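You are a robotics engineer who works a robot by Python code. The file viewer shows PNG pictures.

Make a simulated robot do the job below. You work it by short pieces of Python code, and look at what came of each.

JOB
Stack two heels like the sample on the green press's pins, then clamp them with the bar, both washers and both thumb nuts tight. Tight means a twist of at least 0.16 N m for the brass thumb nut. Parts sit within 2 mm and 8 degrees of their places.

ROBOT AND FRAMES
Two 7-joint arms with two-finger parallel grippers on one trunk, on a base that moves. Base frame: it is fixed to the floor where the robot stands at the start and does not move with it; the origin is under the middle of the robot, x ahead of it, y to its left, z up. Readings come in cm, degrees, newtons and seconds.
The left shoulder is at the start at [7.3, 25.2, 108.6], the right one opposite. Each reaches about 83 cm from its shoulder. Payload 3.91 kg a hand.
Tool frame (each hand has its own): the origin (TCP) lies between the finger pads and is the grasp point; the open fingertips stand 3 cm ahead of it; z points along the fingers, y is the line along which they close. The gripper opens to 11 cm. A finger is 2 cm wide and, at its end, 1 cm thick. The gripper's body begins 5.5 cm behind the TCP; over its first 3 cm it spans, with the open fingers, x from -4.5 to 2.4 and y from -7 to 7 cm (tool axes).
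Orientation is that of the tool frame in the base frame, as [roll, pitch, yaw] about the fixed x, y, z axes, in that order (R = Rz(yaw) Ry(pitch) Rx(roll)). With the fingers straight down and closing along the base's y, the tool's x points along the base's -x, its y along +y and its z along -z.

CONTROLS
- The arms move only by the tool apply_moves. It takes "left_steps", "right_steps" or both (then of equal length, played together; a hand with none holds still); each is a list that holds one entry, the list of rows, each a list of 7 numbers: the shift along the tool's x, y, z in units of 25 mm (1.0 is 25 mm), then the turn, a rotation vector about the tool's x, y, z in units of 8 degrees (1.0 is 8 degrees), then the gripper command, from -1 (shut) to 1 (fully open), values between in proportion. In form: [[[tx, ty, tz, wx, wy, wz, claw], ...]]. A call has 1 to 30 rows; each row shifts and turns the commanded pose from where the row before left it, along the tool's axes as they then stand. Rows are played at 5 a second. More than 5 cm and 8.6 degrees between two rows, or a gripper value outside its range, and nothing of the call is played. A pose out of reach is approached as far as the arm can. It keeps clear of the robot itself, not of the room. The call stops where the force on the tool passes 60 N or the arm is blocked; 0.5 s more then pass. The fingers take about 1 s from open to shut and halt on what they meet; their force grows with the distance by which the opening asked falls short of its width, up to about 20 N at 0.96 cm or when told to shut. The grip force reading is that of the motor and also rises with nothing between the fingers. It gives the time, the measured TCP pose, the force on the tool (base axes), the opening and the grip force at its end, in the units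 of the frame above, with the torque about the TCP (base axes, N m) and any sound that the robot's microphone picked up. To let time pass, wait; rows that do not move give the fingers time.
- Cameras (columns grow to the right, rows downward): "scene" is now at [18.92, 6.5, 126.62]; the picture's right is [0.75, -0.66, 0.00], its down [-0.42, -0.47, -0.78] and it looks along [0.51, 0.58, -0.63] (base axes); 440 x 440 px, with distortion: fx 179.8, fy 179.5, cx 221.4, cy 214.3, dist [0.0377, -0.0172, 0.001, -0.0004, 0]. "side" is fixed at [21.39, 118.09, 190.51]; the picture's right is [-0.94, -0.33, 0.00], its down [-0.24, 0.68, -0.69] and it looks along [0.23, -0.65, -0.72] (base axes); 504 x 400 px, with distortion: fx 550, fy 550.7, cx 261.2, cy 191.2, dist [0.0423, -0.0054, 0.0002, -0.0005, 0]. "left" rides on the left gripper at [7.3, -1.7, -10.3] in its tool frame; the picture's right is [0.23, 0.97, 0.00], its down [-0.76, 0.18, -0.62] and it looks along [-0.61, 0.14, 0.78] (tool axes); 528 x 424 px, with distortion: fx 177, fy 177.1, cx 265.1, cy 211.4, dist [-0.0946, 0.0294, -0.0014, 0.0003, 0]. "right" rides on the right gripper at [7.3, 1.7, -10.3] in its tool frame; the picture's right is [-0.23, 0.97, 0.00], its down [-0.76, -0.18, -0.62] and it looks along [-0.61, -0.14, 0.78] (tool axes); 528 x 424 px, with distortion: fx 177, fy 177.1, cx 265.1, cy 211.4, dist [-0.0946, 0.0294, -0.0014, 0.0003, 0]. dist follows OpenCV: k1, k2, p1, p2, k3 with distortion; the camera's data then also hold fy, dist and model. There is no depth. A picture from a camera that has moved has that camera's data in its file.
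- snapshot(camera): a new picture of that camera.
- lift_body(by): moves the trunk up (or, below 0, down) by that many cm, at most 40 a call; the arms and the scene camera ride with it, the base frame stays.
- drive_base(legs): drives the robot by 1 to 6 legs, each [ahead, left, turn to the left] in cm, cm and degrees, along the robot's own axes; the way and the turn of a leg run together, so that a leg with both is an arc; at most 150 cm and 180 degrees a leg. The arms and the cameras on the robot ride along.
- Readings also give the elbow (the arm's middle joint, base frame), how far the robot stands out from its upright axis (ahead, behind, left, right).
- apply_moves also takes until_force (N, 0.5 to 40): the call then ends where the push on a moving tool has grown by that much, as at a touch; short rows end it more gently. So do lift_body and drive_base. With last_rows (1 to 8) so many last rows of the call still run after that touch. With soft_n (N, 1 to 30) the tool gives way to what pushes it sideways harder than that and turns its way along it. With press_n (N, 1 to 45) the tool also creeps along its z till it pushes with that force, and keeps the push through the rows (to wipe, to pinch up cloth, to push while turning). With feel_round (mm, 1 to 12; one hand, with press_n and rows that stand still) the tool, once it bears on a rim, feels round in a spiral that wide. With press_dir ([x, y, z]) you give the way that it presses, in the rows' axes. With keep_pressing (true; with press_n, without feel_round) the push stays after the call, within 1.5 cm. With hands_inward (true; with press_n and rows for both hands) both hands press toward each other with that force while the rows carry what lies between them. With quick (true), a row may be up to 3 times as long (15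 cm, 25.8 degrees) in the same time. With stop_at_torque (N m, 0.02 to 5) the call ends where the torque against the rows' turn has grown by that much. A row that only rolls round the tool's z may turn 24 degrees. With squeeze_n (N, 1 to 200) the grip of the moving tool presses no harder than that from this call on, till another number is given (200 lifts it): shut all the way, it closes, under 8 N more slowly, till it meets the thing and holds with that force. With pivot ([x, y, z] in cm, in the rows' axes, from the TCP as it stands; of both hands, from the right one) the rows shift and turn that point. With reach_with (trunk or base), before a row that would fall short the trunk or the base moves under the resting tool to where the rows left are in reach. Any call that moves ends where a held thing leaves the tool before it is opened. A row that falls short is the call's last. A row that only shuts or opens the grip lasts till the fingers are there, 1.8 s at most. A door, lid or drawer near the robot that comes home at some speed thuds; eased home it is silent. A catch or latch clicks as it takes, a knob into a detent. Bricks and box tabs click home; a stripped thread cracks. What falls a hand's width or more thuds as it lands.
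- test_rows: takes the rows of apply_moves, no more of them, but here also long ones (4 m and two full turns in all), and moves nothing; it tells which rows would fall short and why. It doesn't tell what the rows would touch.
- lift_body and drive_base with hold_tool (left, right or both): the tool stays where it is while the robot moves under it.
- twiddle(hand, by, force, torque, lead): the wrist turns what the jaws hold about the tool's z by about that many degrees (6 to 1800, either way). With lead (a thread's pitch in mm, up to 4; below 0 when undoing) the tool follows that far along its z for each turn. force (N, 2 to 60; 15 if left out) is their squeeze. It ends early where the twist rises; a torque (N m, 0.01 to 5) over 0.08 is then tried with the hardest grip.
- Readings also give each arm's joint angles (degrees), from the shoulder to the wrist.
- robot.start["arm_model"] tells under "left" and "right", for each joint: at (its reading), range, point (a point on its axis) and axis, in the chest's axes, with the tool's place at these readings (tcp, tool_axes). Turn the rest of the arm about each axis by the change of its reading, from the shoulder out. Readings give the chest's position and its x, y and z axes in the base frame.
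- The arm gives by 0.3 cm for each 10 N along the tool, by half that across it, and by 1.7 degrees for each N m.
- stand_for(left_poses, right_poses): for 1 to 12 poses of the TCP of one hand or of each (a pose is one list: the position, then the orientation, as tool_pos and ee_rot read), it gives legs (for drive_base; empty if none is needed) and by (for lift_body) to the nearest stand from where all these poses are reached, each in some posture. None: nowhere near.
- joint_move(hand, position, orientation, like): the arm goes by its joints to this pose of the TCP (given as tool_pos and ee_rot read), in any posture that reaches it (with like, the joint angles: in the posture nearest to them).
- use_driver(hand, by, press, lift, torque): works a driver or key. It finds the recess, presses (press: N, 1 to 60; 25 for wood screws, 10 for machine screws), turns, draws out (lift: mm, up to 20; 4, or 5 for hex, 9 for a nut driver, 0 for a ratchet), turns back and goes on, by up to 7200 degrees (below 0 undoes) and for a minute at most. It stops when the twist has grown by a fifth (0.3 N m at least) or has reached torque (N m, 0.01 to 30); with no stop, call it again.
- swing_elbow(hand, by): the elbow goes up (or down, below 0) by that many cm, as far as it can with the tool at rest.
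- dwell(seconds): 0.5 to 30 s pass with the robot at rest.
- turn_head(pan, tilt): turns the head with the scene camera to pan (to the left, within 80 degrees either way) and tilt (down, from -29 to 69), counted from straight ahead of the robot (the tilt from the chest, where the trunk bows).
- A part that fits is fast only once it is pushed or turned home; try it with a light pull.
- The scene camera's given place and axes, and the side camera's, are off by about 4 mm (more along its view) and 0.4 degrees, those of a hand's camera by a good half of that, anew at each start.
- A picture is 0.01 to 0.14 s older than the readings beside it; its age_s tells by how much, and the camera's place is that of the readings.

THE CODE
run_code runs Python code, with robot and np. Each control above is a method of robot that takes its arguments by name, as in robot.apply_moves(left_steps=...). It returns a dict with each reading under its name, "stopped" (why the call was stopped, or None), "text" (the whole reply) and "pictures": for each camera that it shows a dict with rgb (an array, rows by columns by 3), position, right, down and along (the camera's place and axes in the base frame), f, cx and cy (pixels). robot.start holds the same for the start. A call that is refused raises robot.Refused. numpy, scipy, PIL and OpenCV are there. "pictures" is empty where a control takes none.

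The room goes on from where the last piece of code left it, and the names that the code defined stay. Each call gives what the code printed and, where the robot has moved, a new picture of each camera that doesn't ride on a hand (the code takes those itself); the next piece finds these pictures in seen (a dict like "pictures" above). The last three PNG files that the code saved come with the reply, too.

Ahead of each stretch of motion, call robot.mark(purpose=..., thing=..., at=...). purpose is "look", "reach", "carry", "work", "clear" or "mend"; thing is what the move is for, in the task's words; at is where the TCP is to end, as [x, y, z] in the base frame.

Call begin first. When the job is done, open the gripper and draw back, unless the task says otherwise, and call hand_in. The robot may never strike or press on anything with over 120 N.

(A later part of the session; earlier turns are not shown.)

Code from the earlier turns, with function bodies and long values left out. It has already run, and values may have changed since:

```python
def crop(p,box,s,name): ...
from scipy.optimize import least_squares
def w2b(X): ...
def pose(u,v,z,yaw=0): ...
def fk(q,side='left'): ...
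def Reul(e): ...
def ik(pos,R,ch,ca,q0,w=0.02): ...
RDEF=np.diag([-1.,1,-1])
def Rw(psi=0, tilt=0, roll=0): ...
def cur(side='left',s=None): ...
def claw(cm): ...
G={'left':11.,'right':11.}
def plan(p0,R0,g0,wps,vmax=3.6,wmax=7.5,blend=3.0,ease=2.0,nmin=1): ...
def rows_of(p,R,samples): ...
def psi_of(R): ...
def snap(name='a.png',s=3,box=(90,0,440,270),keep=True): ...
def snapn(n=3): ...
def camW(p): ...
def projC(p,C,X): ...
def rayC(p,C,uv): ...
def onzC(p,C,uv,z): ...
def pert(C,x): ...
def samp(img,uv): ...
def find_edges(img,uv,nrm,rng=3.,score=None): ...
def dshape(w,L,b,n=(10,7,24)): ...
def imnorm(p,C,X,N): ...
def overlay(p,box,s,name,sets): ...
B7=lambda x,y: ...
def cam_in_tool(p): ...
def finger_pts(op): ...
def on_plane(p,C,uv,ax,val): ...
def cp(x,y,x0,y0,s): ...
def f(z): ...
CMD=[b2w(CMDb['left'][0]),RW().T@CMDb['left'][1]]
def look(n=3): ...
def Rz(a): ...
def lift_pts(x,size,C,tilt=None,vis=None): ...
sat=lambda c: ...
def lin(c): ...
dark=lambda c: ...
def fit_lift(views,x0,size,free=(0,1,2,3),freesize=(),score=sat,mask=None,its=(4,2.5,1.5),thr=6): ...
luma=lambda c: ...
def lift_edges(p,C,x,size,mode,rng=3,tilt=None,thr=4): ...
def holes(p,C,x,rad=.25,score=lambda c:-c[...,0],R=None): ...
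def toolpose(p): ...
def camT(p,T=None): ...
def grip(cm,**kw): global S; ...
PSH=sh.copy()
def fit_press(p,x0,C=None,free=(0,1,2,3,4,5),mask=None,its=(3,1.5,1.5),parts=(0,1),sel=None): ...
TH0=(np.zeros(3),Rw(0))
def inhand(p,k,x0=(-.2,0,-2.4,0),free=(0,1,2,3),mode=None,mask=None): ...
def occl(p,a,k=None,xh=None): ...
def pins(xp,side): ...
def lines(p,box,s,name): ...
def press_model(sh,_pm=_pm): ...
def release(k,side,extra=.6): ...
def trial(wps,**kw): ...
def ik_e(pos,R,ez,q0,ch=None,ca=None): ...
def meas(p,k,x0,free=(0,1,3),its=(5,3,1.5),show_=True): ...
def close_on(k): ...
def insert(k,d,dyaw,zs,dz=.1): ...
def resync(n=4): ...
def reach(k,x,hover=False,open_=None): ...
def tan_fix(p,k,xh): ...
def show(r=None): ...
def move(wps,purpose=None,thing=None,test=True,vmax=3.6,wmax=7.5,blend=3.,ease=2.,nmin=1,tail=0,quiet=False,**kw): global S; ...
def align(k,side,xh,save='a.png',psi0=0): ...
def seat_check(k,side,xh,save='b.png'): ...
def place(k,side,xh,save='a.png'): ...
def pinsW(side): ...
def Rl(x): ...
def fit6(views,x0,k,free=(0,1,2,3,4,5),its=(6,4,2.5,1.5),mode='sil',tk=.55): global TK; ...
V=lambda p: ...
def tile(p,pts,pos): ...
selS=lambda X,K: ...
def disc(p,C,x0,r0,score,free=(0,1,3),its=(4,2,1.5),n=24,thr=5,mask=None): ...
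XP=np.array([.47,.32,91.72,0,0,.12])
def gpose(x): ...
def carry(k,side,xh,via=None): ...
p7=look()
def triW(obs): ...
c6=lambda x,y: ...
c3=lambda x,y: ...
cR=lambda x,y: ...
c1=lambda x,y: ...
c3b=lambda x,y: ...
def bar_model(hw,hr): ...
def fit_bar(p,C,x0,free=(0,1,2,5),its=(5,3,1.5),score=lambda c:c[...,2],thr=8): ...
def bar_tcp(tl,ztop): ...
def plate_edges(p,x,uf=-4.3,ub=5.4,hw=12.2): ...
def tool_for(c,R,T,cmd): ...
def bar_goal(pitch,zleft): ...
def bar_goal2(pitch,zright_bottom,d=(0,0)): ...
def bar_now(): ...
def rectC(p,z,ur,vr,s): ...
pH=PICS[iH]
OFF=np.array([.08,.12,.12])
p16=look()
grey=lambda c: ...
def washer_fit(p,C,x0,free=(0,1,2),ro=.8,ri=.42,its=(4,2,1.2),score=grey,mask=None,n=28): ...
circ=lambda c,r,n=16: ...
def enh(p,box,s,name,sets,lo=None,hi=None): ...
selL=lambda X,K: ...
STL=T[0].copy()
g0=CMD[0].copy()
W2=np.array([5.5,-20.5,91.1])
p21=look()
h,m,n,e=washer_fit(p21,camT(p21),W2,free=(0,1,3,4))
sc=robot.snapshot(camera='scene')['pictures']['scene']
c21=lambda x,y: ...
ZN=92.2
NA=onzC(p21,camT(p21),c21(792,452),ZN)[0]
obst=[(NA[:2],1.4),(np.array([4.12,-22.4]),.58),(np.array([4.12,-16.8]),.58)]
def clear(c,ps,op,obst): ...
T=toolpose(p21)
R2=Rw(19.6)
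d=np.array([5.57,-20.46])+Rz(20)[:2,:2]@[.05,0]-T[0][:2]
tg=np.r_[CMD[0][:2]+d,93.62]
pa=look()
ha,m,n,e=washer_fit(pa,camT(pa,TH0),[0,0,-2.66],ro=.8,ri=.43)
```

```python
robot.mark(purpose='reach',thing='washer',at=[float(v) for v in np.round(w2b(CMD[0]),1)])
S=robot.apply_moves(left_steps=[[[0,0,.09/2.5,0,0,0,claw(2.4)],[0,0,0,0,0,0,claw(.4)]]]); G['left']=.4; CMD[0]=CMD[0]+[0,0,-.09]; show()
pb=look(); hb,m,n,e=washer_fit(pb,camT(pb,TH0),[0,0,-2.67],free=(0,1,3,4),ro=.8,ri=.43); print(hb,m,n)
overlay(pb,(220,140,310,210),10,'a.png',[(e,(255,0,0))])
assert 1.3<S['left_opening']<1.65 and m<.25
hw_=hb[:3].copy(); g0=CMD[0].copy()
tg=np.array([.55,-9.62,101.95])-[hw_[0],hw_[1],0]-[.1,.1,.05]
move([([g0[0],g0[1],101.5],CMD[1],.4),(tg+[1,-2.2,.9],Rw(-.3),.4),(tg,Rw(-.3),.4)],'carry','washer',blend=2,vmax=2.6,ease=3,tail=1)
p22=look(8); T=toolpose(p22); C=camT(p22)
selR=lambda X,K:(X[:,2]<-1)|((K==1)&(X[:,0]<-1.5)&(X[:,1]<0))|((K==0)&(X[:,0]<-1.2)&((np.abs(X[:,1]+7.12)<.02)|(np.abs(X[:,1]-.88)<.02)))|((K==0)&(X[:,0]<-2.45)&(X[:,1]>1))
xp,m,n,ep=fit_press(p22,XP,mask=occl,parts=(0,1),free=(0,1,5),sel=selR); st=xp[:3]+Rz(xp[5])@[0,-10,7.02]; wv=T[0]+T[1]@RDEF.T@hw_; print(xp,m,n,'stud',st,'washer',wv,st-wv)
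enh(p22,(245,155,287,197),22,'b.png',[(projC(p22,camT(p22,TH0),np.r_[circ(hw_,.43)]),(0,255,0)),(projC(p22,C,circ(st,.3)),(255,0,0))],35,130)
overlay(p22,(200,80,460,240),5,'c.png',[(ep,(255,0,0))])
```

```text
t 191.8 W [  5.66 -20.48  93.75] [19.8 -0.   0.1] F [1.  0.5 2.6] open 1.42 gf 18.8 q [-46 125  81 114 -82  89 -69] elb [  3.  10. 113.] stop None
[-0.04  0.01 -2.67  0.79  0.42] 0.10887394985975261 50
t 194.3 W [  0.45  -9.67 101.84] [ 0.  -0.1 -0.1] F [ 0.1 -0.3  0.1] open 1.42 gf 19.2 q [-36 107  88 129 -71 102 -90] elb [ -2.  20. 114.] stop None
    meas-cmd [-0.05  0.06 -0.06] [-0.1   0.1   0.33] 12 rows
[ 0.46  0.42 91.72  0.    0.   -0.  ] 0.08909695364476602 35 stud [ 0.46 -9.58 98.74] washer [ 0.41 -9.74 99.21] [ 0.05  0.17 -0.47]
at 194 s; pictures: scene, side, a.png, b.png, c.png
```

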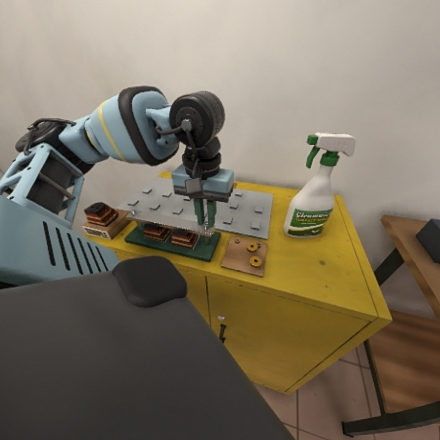

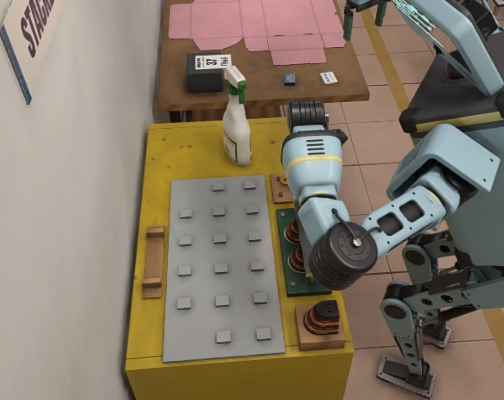

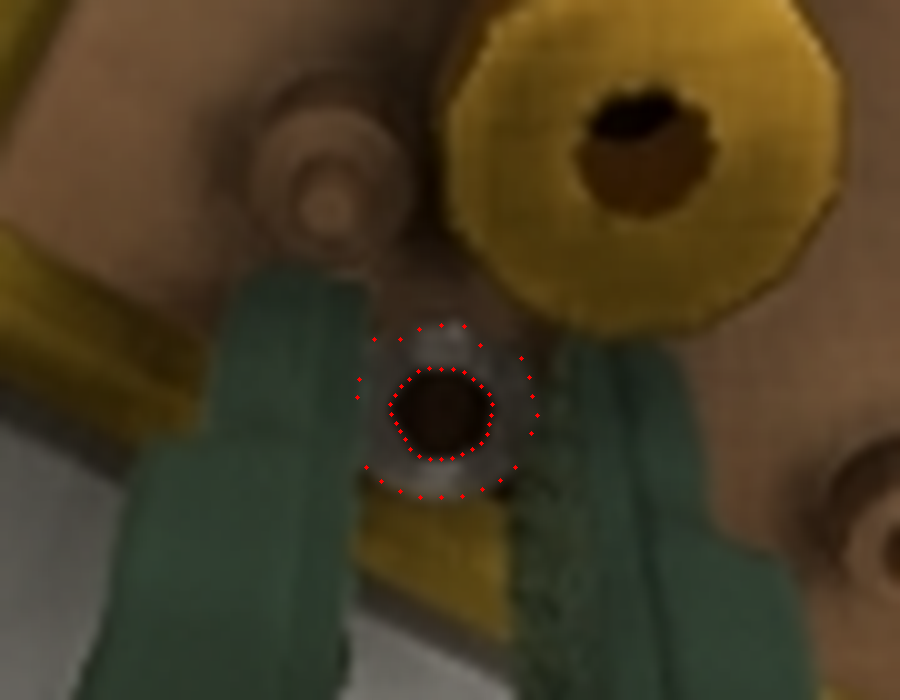

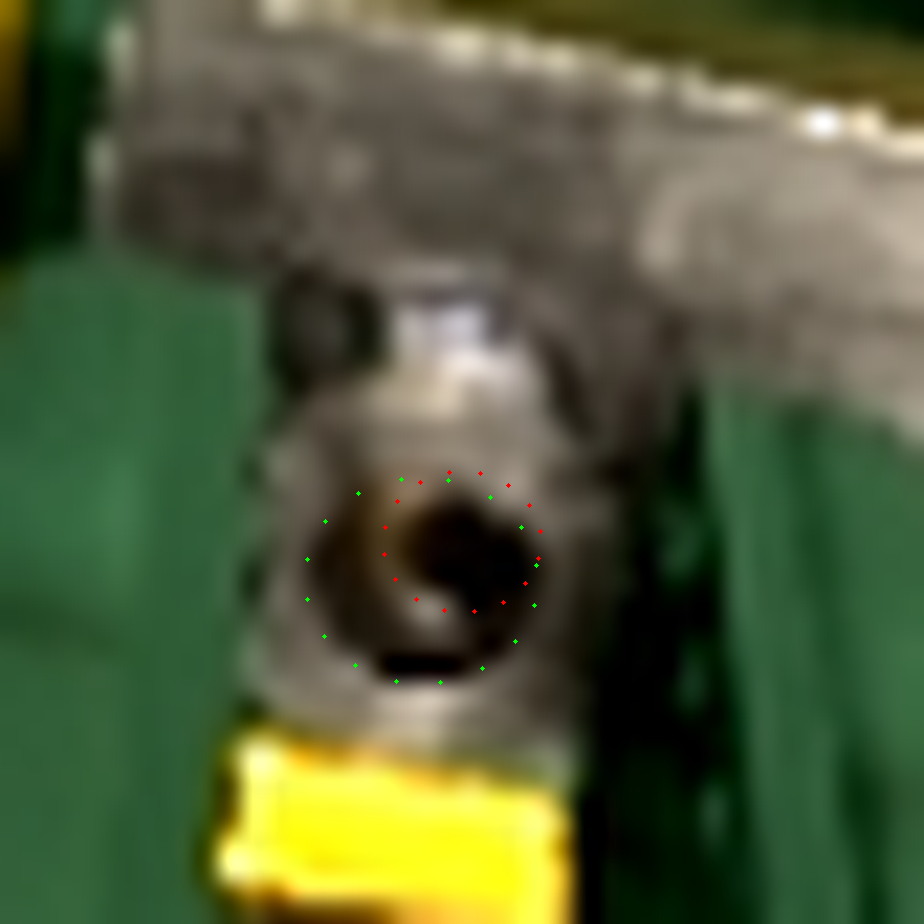

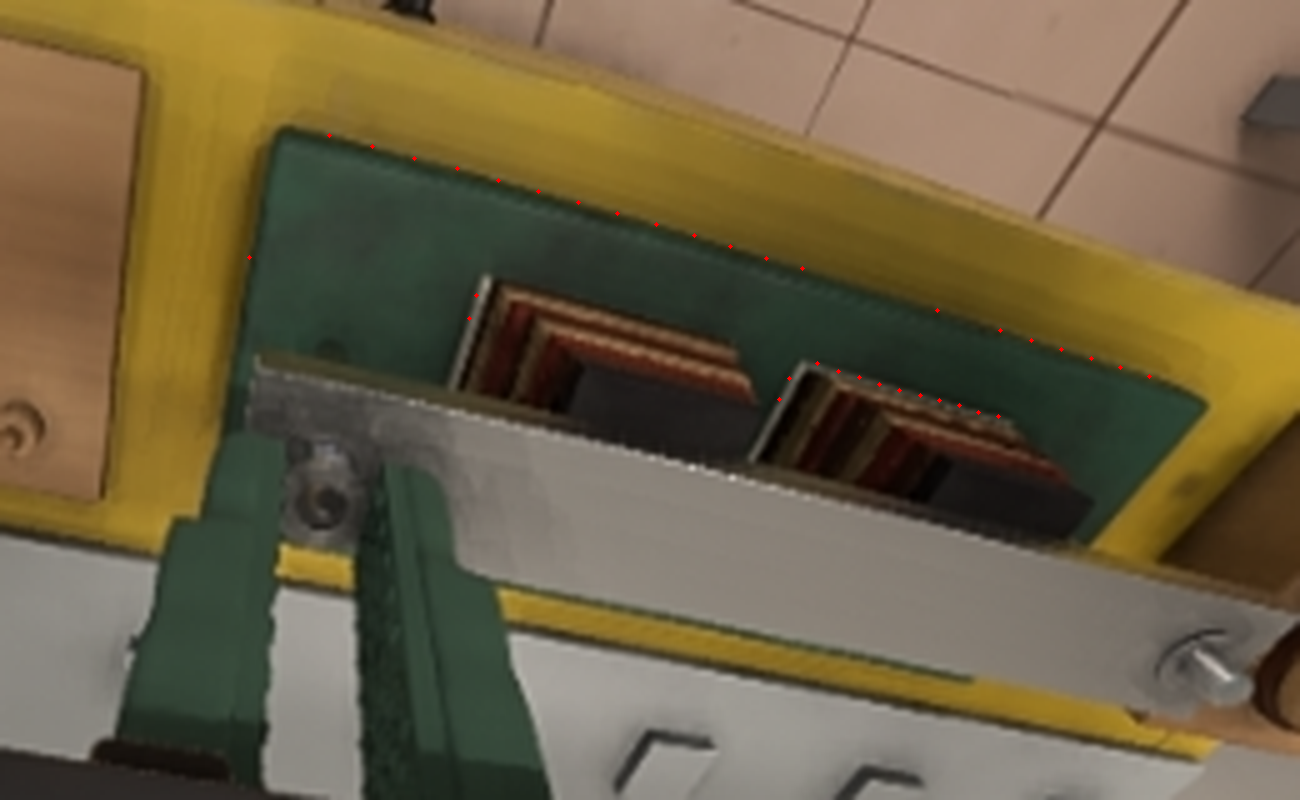

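```python
move([(CMD[0]+[.08,.17,-.28],CMD[1],.4)],'carry','washer',nmin=2,ease=1,tail=1)
p23=look(8); T=toolpose(p23); C=camT(p23)
xp,m,n,ep=fit_press(p23,XP,mask=occl,parts=(0,1),free=(0,1,5),sel=selR); st=xp[:3]+Rz(xp[5])@[0,-10,7.02]; wv=T[0]+T[1]@RDEF.T@hw_; d=st-wv; print('stud',st,'washer',wv,d)
enh(p23,(245,155,287,197),18,'a.png',[(projC(p23,camT(p23,TH0),np.r_[circ(hw_,.43)]),(0,255,0)),(projC(p23,C,circ(st,.3)),(255,0,0))],35,130)
assert np.abs(d[:2]).max()<.1
a=CMD[0]+[d[0]*.7+.02,d[1]*.7,-.12]
move([(a,CMD[1],.4),([a[0],a[1],100.35],CMD[1],.4)],'carry','washer',vmax=.15,ease=.5,blend=0,until_force=6,soft_n=1.5); print(S['left_ft_torque'])
p24=look(8); T=toolpose(p24); wv=T[0]+T[1]@RDEF.T@hw_; print(wv)
enh(p24,(245,155,287,197),18,'b.png',[(projC(p24,camT(p24,TH0),np.r_[circ(hw_,.43)]),(0,255,0))],35,130)
```

```text
t 195.0 W [  0.64  -9.56 101.58] [ 0.  -0.2 -0.1] F [-0.7  0.2 -0.1] open 1.42 gf 18.9 q [-36 106  88 129 -71 102 -90] elb [ -2.  20. 113.] stop None
    meas-cmd [ 0.07  0.   -0.04] [-0.1   0.2   0.33] 3 rows
stud [ 0.46 -9.64 98.74] washer [ 0.55 -9.61 98.91] [-0.09 -0.04 -0.17]
t 197.2 W [  0.54  -9.57 100.31] [ 0.  -0.2 -0. ] F [ 0.6 -0.9  0.1] open 1.42 gf 19.1 q [-37 106  87 130 -73 100 -90] elb [ -2.  21. 113.] stop None
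    meas-cmd [ 0.01  0.02 -0.04] [0.   0.2  0.33] 9 rows
[-0.01, -0.02, 0.02]
[ 0.47 -9.6  97.68]
at 197 s; pictures: scene, side, a.png, b.png
```

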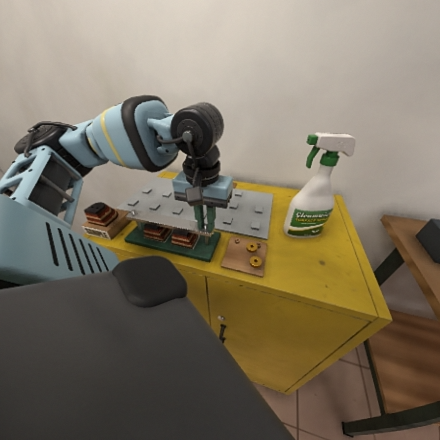

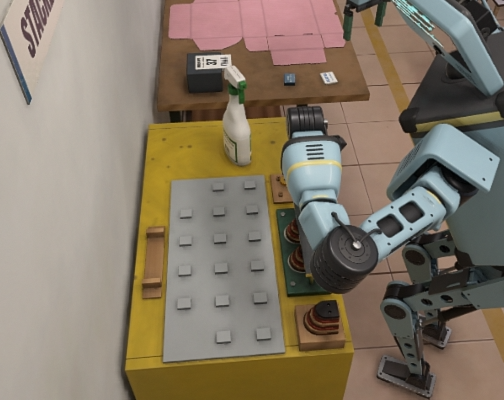

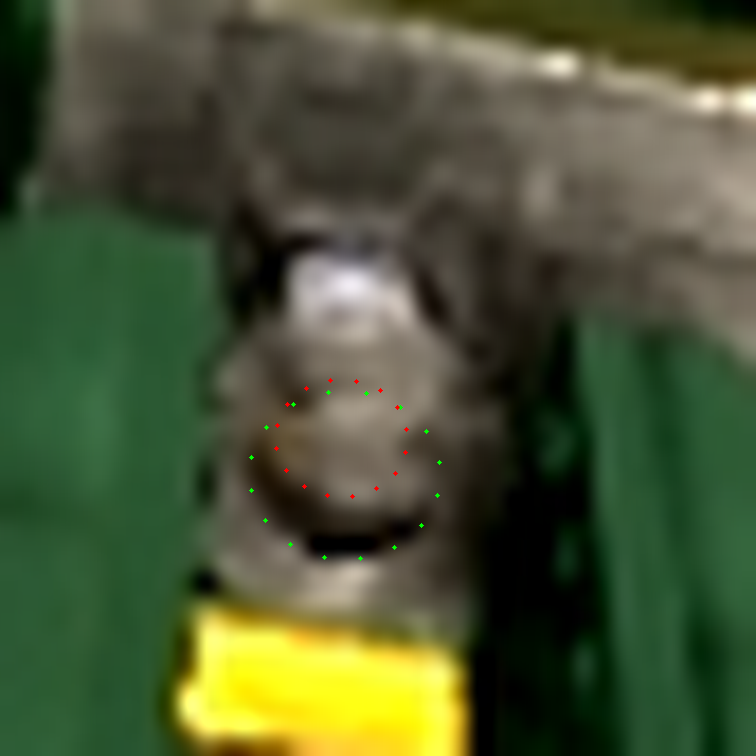

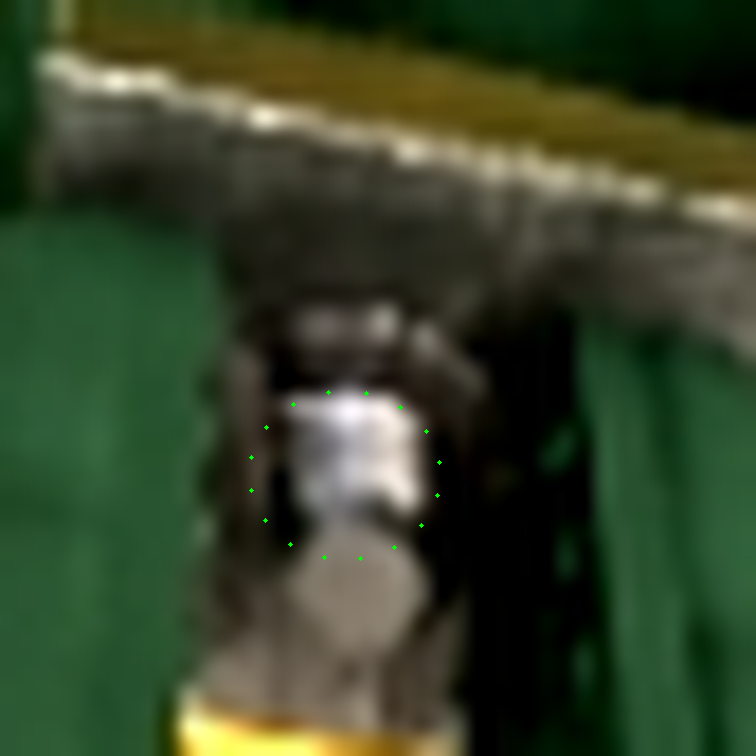

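```python
STUD={1:np.array([.50,10.40]),-1:np.array([.47,-9.61])}; ZS=98.75
robot.mark(purpose='clear',thing='washer',at=[float(v) for v in np.round(w2b(CMD[0]),1)]); grip(2.4)
g0=CMD[0].copy(); NB=np.array([-1.64,-22.39,92.39]); R3=Rw(55); OFF=np.array([.06,.1,0.])
move([([g0[0],g0[1],103],CMD[1],2.6),([-1.2,-19,102.6],Rw(35),3.7),(np.r_[NB[:2]-OFF[:2],99],R3,3.7),(np.r_[NB[:2]-OFF[:2],96.6],R3,3.7)],'reach','thumb nut',blend=2,vmax=2.6,ease=2.5)
p25=look()
def nut_fit(p,C,x0,free=(0,1,3,4),ap=1.32,score=None,its=(4,2.5,1.5),useh=True):
    """top face: centre, phase of a flat's normal, apothem"""
    score=score or luma; x=np.r_[x0[:3],x0[3] if len(x0)>3 else 0,ap].astype(float); free=list(free)
    def M(x):
        a=np.radians(x[3]+30*np.arange(12)); N=np.c_[np.cos(a),np.sin(a),0*a]; Tn=np.c_[-np.sin(a),np.cos(a),0*a]
        return np.vstack([x[:3]+x[4]*N+t*Tn for t in (-.22,0,.22)]),np.vstack([N]*3)
    for rng in its:
        X,N=M(x); a,nn=imnorm(p,C,X,N); e,st=find_edges(p['rgbf'],a,nn,rng,score); ok=st>4
        def f(z):
            x_=x.copy(); x_[free]=z; return ((projC(p,C,M(x_)[0])-e)*nn).sum(1)[ok]
        s=least_squares(f,x[free],loss='cauchy',f_scale=.3); x[free]=s.x
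    return x,np.median(abs(s.fun)),ok.sum(),e[ok]
for q,x0 in ((p21,NB),(p25,NB),(p7,[1.07,-16.47,92.39]),(p21,[2.5,-20.85,92.39]),(pb,[2.5,-20.85,92.39])):
    best=min((nut_fit(q,camT(q),np.r_[x0,ph]) for ph in (0,10,20)),key=lambda r:r[1]); h=disc(q,camT(q),x0,.42,lambda c:-luma(c)); print(best[0],round(best[1],2),best[2],'hole',h[0],round(h[1],2))
    if q is p25: overlay(p25,(130,60,400,260),5,'a.png',[(best[3],(255,0,0)),(h[3],(0,0,255))])
print(toolpose(p25)[0])
```

```text
t 197.7 W [  0.53  -9.55 100.31] [ 0.  -0.2 -0. ] F [-0.3  0.8  0.1] open 2.43 gf 0.1 q [-37 106  87 130 -73 100 -90] elb [ -2.  21. 113.] stop None
t 200.7 W [ -1.62 -22.52  96.64] [55.3 -0.2  0.1] F [ 0.4 -0.1 -0.1] open 3.74 gf 0.2 q [-39 130  79 123 -76  87 -20] elb [  3.   8. 117.] stop None
    meas-cmd [ 0.08 -0.03  0.04] [0.11 0.16 0.33] 12 rows
[ -1.64 -22.36  92.39  14.97   1.3 ] 0.08 36 hole [ -1.65 -22.35  92.39   0.45] 0.23
[ -1.62 -22.41  92.39  15.92   1.3 ] 0.15 29 hole [ -1.63 -22.36  92.39   0.42] 0.04
[  1.05 -16.51  92.39  -4.06   1.29] 0.09 36 hole [  1.04 -16.51  92.39   0.46] 0.18
[  2.56 -20.86  92.39   7.95   1.29] 0.13 36 hole [  2.58 -20.82  92.39   0.44] 0.13
[  2.57 -20.87  92.39   8.13   1.3 ] 0.21 36 hole [  2.58 -20.84  92.39   0.45] 0.13
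[ -1.65 -22.55  96.64]
at 201 s; pictures: scene, side, a.png
```

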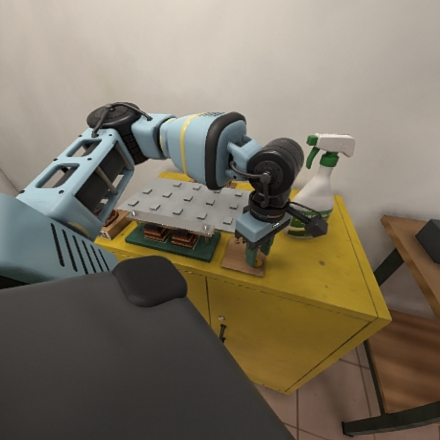

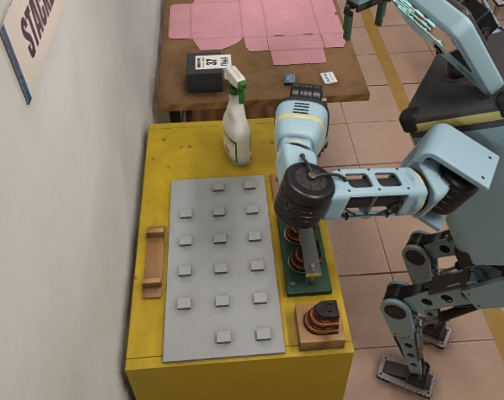

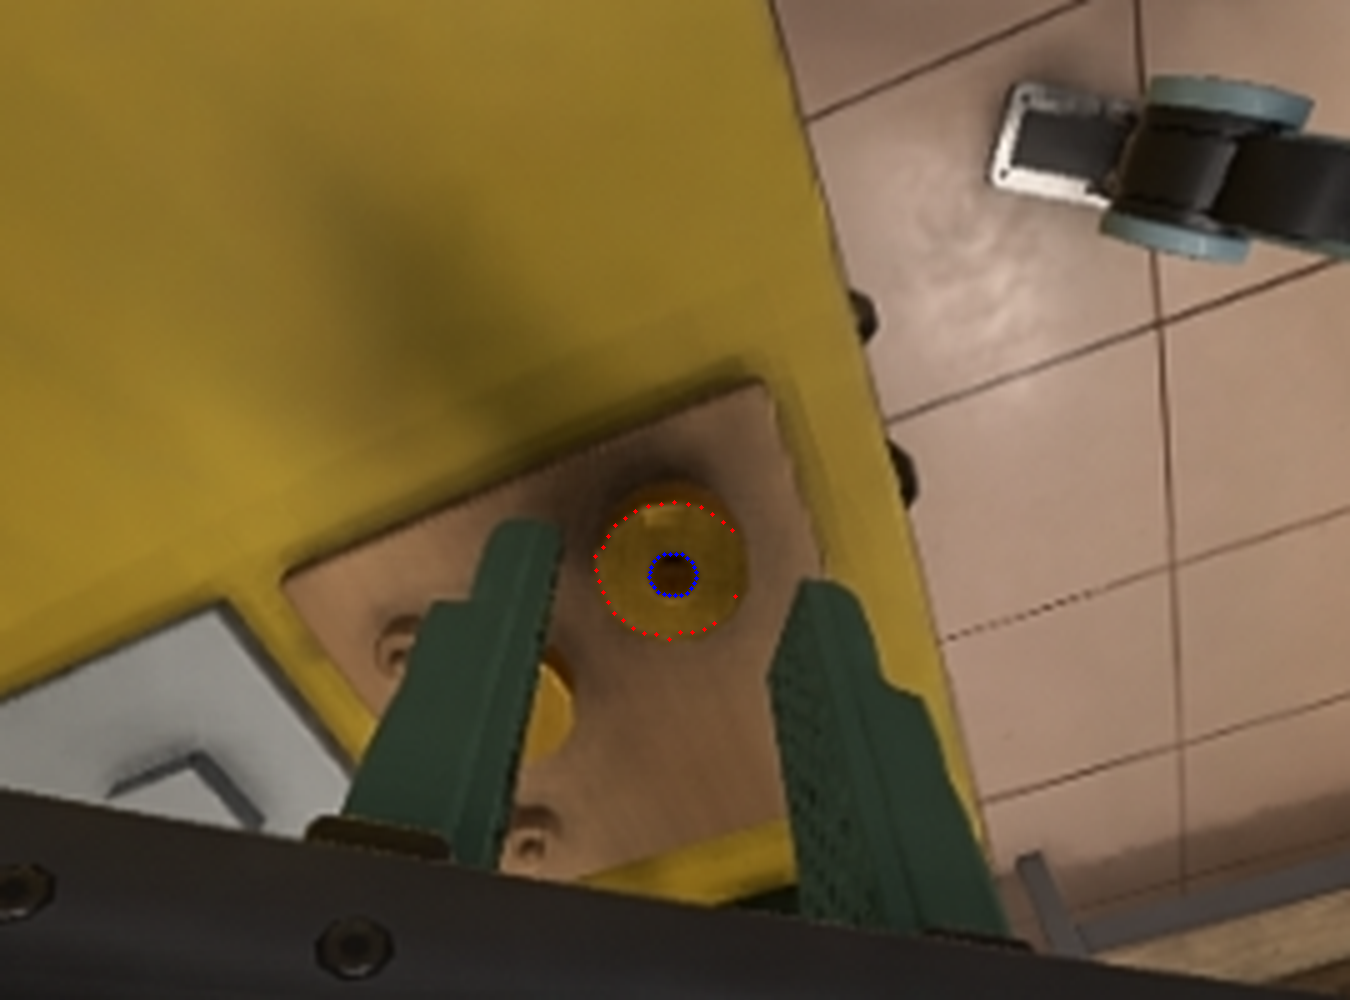

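```python
T=toolpose(p25); d=np.array([-1.63,-22.37])-T[0][:2]; tg=np.r_[CMD[0][:2]+d,94.1]; R3=Rw(44.8); print(d)
move([(tg+[0,0,1.6],R3,3.7),(tg,R3,3.7)],'reach','thumb nut',vmax=.8,wmax=7,ease=1.5,blend=.3)
pa=look(); T=toolpose(pa); zn=92.39-T[0][2]; h=disc(pa,camT(pa,TH0),[0,0,zn],.42,lambda c:-luma(c)); print('before',h[:3],T[0])
robot.mark(purpose='reach',thing='thumb nut',at=[float(v) for v in np.round(w2b(CMD[0]),1)]); grip(1.2)
pb=look(6); h=disc(pb,camT(pb,TH0),[0,0,zn],.42,lambda c:-luma(c)); print('held',h[:3]); hn=h[0][:3].copy()
r=nut_fit(pb,camT(pb,TH0),np.r_[hn,0]); print(r[:3])
enh(pb,(220,140,310,215),11,'a.png',[(h[3],(0,0,255)),(r[3],(255,0,0))],0,140)
g0=CMD[0].copy(); zh=ZS+1.4-zn
print(zh,trial([([g0[0],g0[1],102],Rw(65),1.2),([-2,-14,104.3],Rw(100),1.2),([.5,8.4,104],Rw(175),1.2),([.5,10.4,zh+.4],Rw(180),1.2),([.5,10.4,zh-.3],Rw(180),1.2)],blend=2,vmax=2.8,wmax=8,ease=2))
```

```text
[0.02 0.18]
t 201.9 W [ -1.68 -22.46  94.05] [45.  -0.   0.1] F [ 0.2 -0.5 -0.4] open 3.74 gf 0.0 q [-41 130  78 124 -80  85 -30] elb [  3.   8. 115.] stop None
    meas-cmd [ 0.01 -0.14 -0.05] [ 0.14 -0.    0.23] 5 rows
before (array([-0.05, -0.01, -1.74,  0.42]), np.float64(0.08815764754185557), np.int64(24)) [ -1.69 -22.42  94.13]
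t 202.5 W [ -1.68 -22.46  94.05] [45.  -0.   0.1] F [0.1 0.6 0.7] open 2.69 gf 20.1 q [-41 130  78 124 -80  85 -30] elb [  3.   8. 115.] stop None
held (array([-0.04,  0.02, -1.74,  0.42]), np.float64(0.08021861422908957), np.int64(24))
(array([-0.03,  0.03, -1.74,  0.21,  1.35]), np.float64(0.09593214405526757), np.int64(31))
101.8871132017145 (20, 'every row is in reach')
at 203 s; pictures: scene, side, a.png
```

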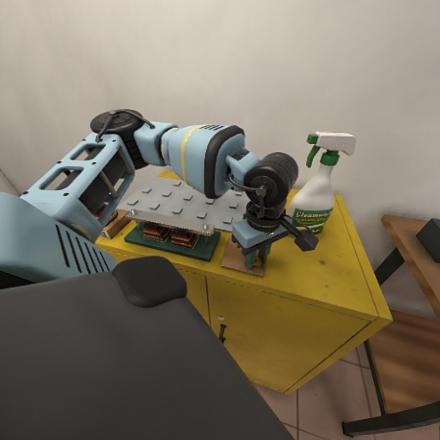

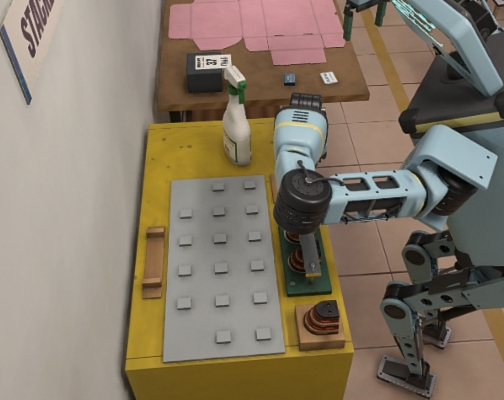

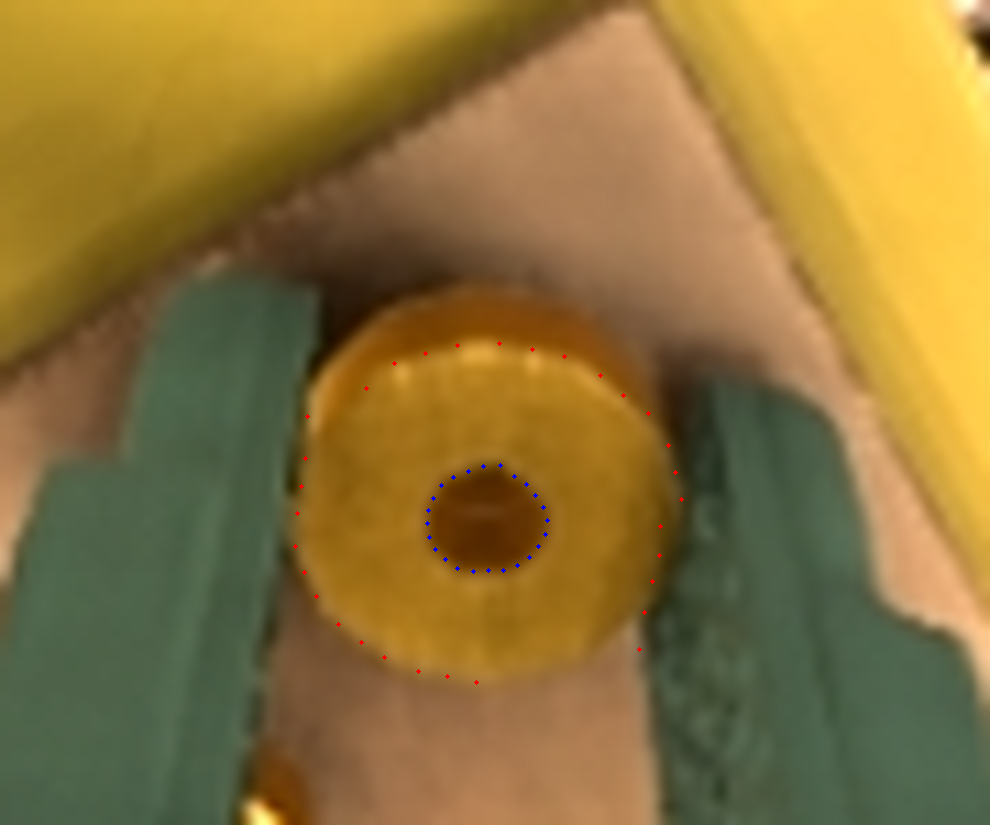

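```python
RN=Rw(179.7); tg=np.r_[STUD[1]-(RN@RDEF.T@hn)[:2]-[.03,.05],zh+.45]
move([([g0[0],g0[1],102],Rw(65),1.2),([-2,-14,104.3],Rw(100),1.2),(tg+[0,-2,1.4],Rw(172),1.2),(tg,RN,1.2)],'carry','thumb nut',blend=2,vmax=2.8,wmax=8,ease=2.5,tail=1)
p26=look(6); T=toolpose(p26); C=camT(p26); nv=T[0]+T[1]@RDEF.T@hn; print('nut',nv,np.r_[STUD[1],0]-nv)
print(disc(p26,camT(p26,TH0),hn,.42,lambda c:-luma(c))[:3])
t=np.arange(-11,11.5,.5); bm=np.r_[np.c_[np.full(len(t),1.6),t,0*t],np.c_[np.full(len(t),-1.6),t,0*t],np.c_[np.arange(-1.6,1.7,.4),np.full(9,11.6),np.zeros(9)]]+[.55,.42,97.48]
X,N,K=press_model(PSH)
overlay(p26,(130,30,500,260),4,'a.png',[(projC(p26,C,bm),(255,0,0)),(projC(p26,C,X+XP[:3]),(0,255,255))])
sc=robot.snapshot(camera='scene')['pictures']['scene']; crop(sc,(110,185,170,245),14,'b.png')
```

```text
t 207.2 W [  0.29  10.42 102.34] [-180.    -0.1   -0.1] F [-1.6 -0.5 -2. ] open 2.69 gf 20.3 q [-49  72 108 129 -74 114  56] elb [-18.  32. 108.] stop None
    meas-cmd [-0.14  0.05  0.  ] [-0.1   0.1   0.33] 21 rows
nut [  0.35  10.37 100.63] [   0.15    0.03 -100.63]
(array([-0.04,  0.01, -1.74,  0.45]), np.float64(0.14615226453774854), np.int64(23))
at 207 s; pictures: scene, side, a.png, b.png
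```

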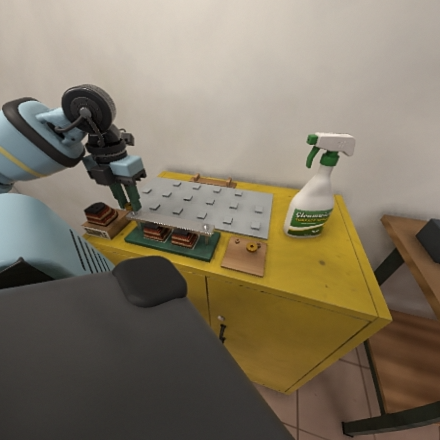

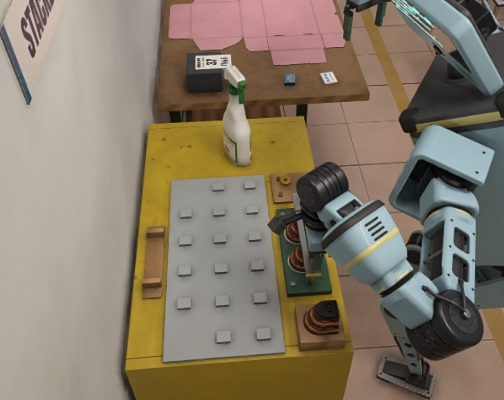

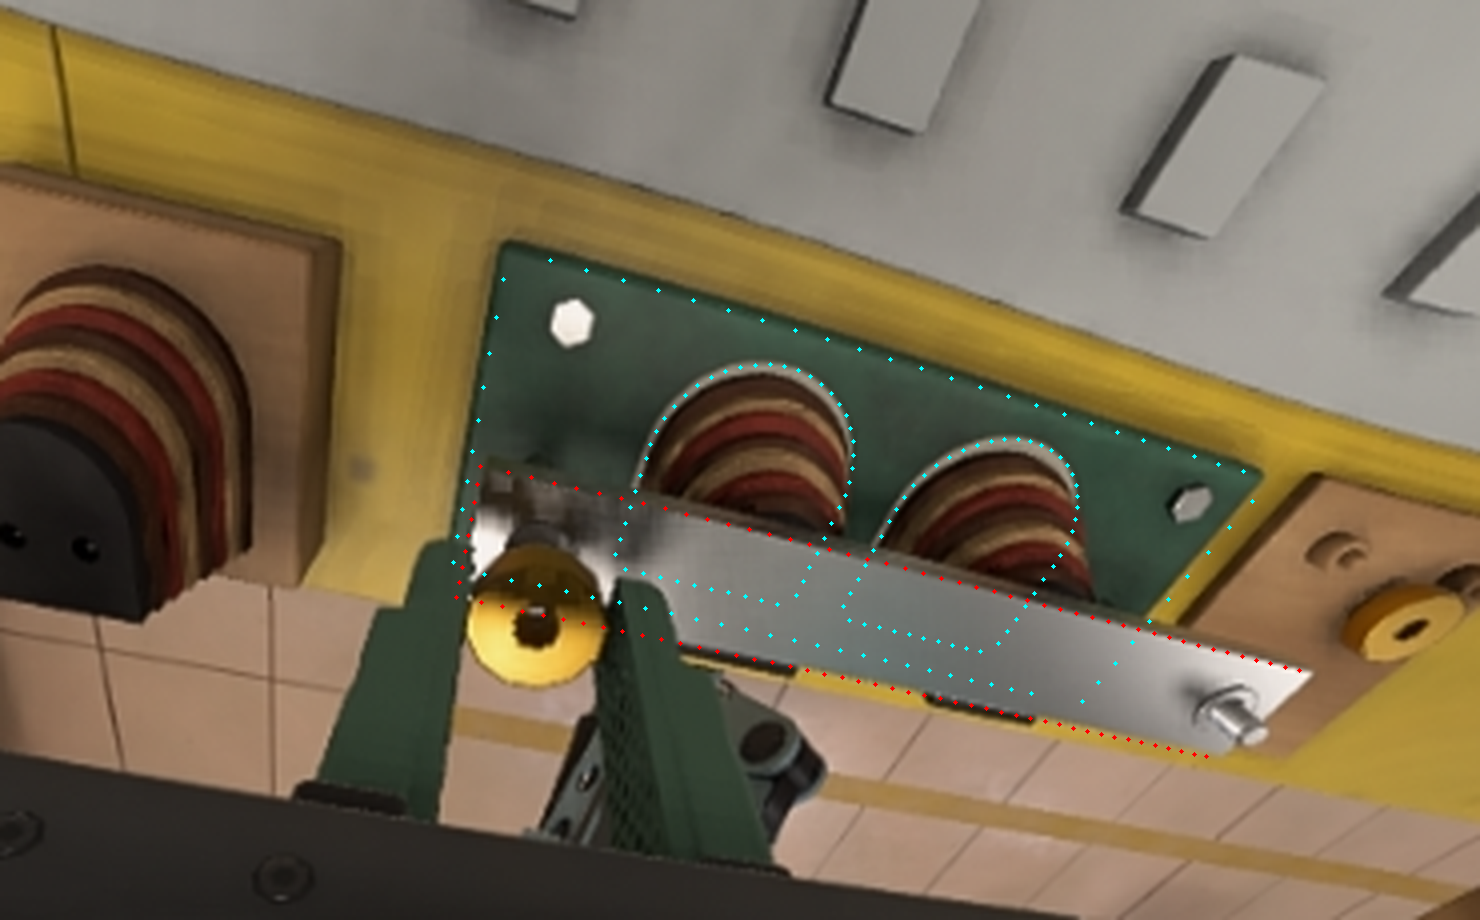

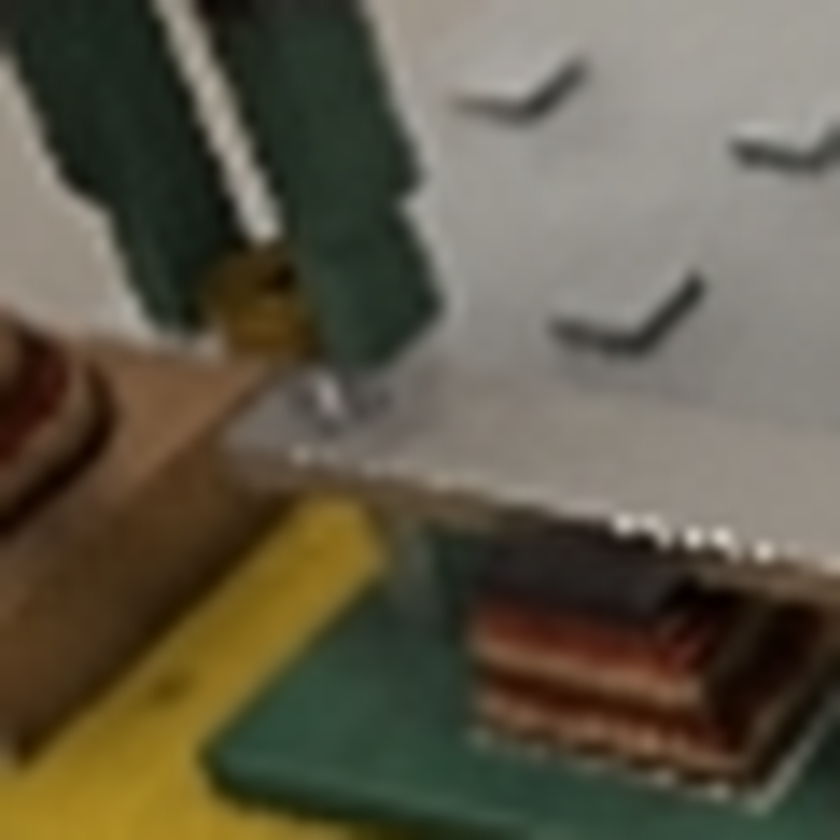

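```python
selB=lambda X,K:(K==0)&(X[:,0]>2.2)
xp,m,n,ep=fit_press(p26,XP,mask=occl,parts=(0,),free=(0,1,5),sel=selB,its=(2.5,1.5,1.2)); st=xp[:3]+Rz(xp[5])@[0,10,7.03]; print(xp,m,n,st,st-nv)
d=.5*(st-nv)[:2]+.5*(STUD[1]-nv[:2]); print(d)
a=CMD[0]+[d[0],d[1],-.3]
move([(a,CMD[1],1.2),([a[0],a[1],zh-.7],CMD[1],1.2)],'carry','thumb nut',vmax=.14,ease=.5,blend=0,until_force=5,soft_n=1.5); print(S['left_ft_torque'])
p27=look(6); T=toolpose(p27); nv=T[0]+T[1]@RDEF.T@hn; print('nut',nv,'bottom',nv[2]-1.42)
h=disc(p27,camT(p27,TH0),hn,.42,lambda c:-luma(c)); print(h[:3])
enh(p27,(220,140,310,215),11,'a.png',[],0,230)
```

```text
[ 0.52  0.45 91.72  0.    0.   -0.02] 0.0656342061789616 38 [ 0.52 10.45 98.75] [ 0.17  0.08 -1.88]
[0.16 0.05]
t 209.3 W [  0.42  10.42 101.51] [179.9  -0.2  -0.1] F [0.5 0.6 1.1] open 2.69 gf 20.3 q [-49  71 107 129 -75 112  55] elb [-18.  32. 108.] stop stopped in row 8 (left hand): the force on the tool changed by as much as was asked; the commanded pose now lies on the row's line, as far along as the tool got
    ["stopped in row 8 (left hand): the force on the tool changed by as much as was asked; the commanded pose now lies on the row's line, as far along as the tool got"]
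    meas-cmd [-0.17 -0.    0.  ] [-0.1   0.2   0.23] 9 rows
[0.01, 0.01, -0.01]
nut [ 0.5  10.37 99.76] bottom 98.33701359104154
(array([-0.08,  0.02, -1.74,  0.45]), np.float64(0.14177951800231783), np.int64(24))
at 209 s; pictures: scene, side, a.png
```

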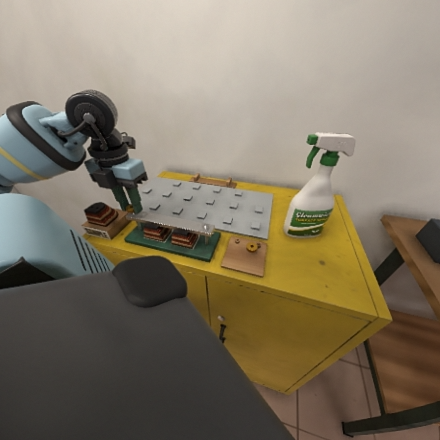

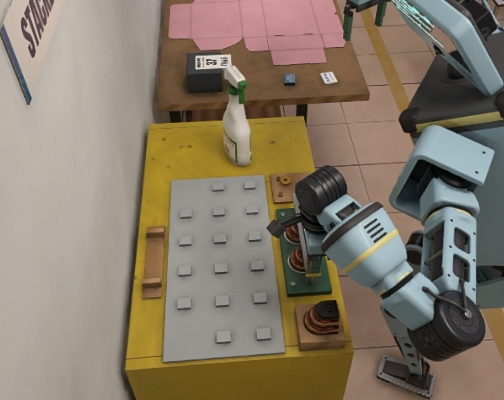

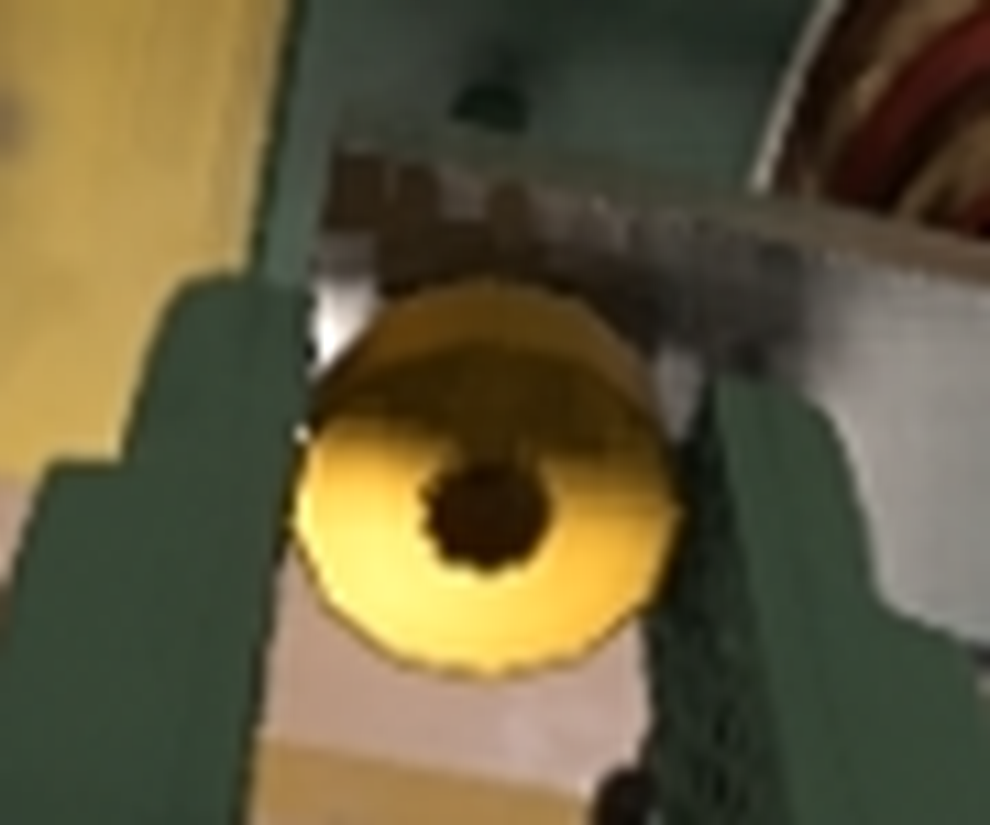

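```python
def turn(deg,step=15,gripcm=1.2,lead=0,**kw):
    global S
    n=int(np.ceil(abs(deg)/step)); rows=[[0,0,lead*deg/360/n/2.5,0,0,deg/n/8,claw(gripcm)]]*n
    S=robot.apply_moves(left_steps=[rows],**kw); G['left']=gripcm; pm,Rm=cur()
    CMD[0]=np.r_[CMD[0][:2],pm[2]]; CMD[1]=Rw(psi_of(Rm)[0]-.25); show(); print('    torque',S['left_ft_torque'])
robot.mark(purpose='work',thing='thumb nut',at=[float(v) for v in np.round(w2b(CMD[0]),1)])
turn(130,13,press_n=4,stop_at_torque=.12)
p28=look(4); T=toolpose(p28); h=disc(p28,camT(p28,TH0),hn,.42,lambda c:-luma(c)); print(h[:3],T[0])
enh(p28,(200,120,330,215),8,'a.png',[],0,230)
```

```text
t 211.7 W [  0.45  10.43 101.46] [49.9  0.1  0.2] F [2.5 1.1 3.5] open 2.69 gf 20.4 q [-37  72  98 129 -76 116 -74] elb [-17.  32. 106.] stop None
    torque [0.06, 0.01, 0.03]
(array([-0.07,  0.01, -1.74,  0.42]), np.float64(0.048861098319834526), np.int64(24)) [  0.49  10.39 101.46]
at 212 s; pictures: scene, side, a.png
```

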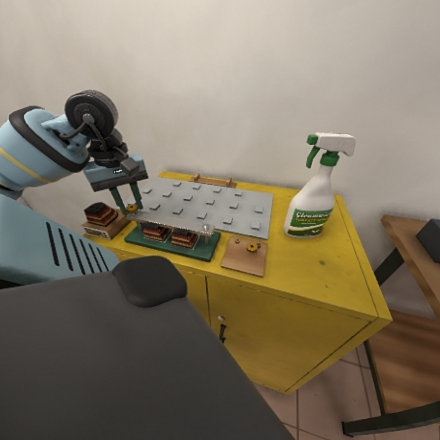

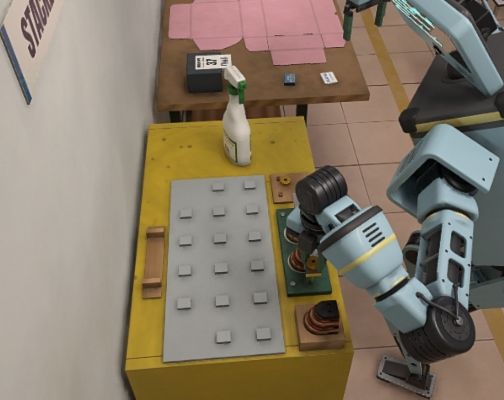

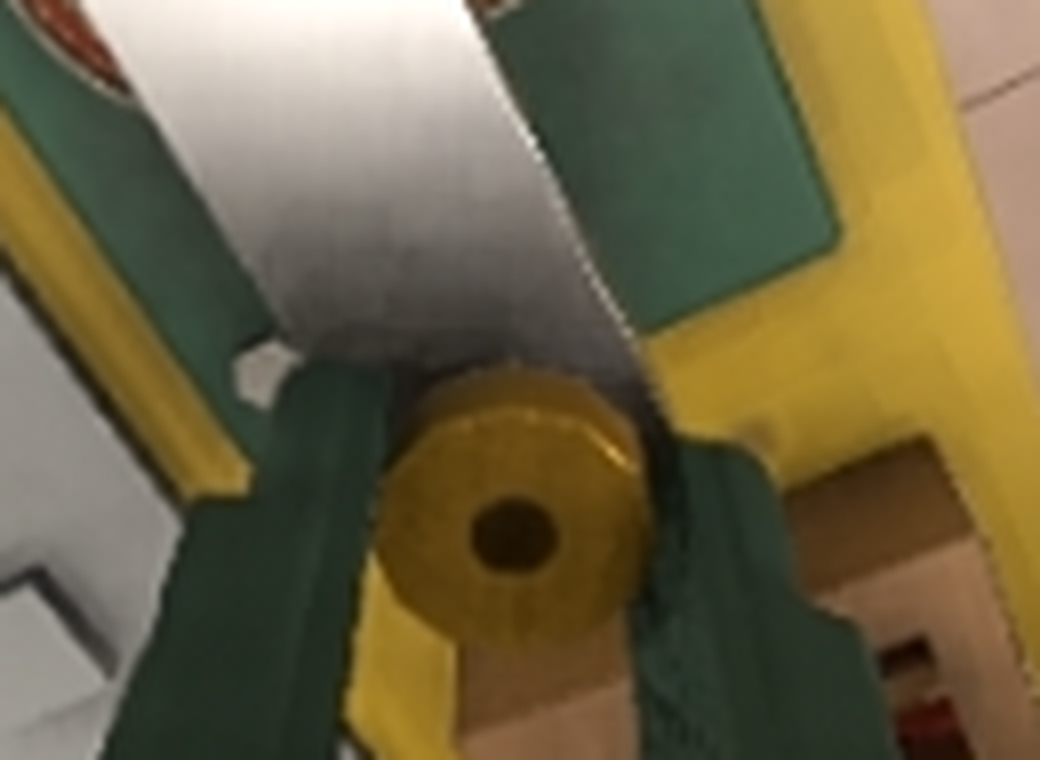

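```python
S=robot.twiddle(hand='left',by=720,force=12,torque=.06,lead=1.25); print(S['text'])
def nut_top(p,guess,save='a.png'):
    """height of the nut's top from where its hole lies over the stud's axis"""
    C=camT(p); h=disc(p,C,guess,.42,lambda c:-luma(c),its=(6,3,1.5)); d=h[0][:3]-C[0]; t=np.dot(guess[:2]-C[0][:2],d[:2])/np.dot(d[:2],d[:2]); X=C[0]+t*d
    if save: enh(p,(200,120,330,215),8,save,[(h[3],(0,0,255))],0,200)
    return X,h[0][3],h[1]
def resync_now():
    pm,Rm=cur(); CMD[0]=pm.copy(); CMD[1]=Rw(psi_of(Rm)[0]); G['left']=S['left_opening']
resync_now(); show()
p29=look(4); print(nut_top(p29,np.r_[STUD[1],99.45]), nut_top(p28,np.r_[STUD[1],99.7],None))
sc=robot.snapshot(camera='scene')['pictures']['scene']; crop(sc,(110,185,170,245),14,'b.png')
```

```text
clock: 251.4
left_tool_pos: [34.2, 50.34, 101.47]
left_ee_rot: [179.7, 0.1, 155.8]
left_contact_force: [-0.5, 3.4, -0.4]
left_ft_torque: [0.06, -0.01, -0.03]
left_opening: 2.69
left_gripper_force: 11.0
left_joint angles: [-40.6, 71.8, 100.2, 129.6, -76.3, 115.2, -172.5]
left_elbow: [9.1, 62.1, 106.87]
right_tool_pos: [41.27, -20.86, 114.17]
right_ee_rot: [-179.8, 0.1, 146.9]
right_contact_force: [-0.1, -0.2, 0.2]
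right_ft_torque: [0.01, 0.01, -0.01]
right_opening: 11.03
right_gripper_force: 0.0
right_joint angles: [151.2, 43.5, -85.1, 105.7, -60.6, 108.0, -86.8]
right_elbow: [24.53, -44.03, 122.47]
trunk travel left (down, up): [-35.2, 16.3]
robot x, y, heading: [1.84, 5.22, -8.2]
stands out: [47.8, 30.6, 64.3, 52.6]
chest position: [7.02, 4.43, 109.68]
chest axes: [[0.852, -0.1183, -0.5099], [0.1372, 0.9905, -0.0005], [0.5052, -0.0696, 0.8602]]
head pan, tilt: [48.6, 39.0]
fingers rolled: 181.0
strokes: 7
stopped: the arm has no room for the strokes
t 251.4 W [  0.44  10.4  101.47] [-48.5   0.3   0.1] F [ 0.9  3.3 -0.4] open 2.69 gf 11.0 q [ -41   72  100  130  -76  115 -172] elb [-18.  31. 107.] stop the arm has no room for the strokes
    ['fingers rolled: 181.0', 'strokes: 7']
(array([ 0.5 , 10.4 , 99.55]), np.float64(0.4269062601083373), np.float64(0.049747641726009165)) (array([ 0.47, 10.41, 99.6 ]), np.float64(0.41957414282374395), np.float64(0.06660045244154987))
at 251 s; pictures: scene, side, a.png, b.png
```

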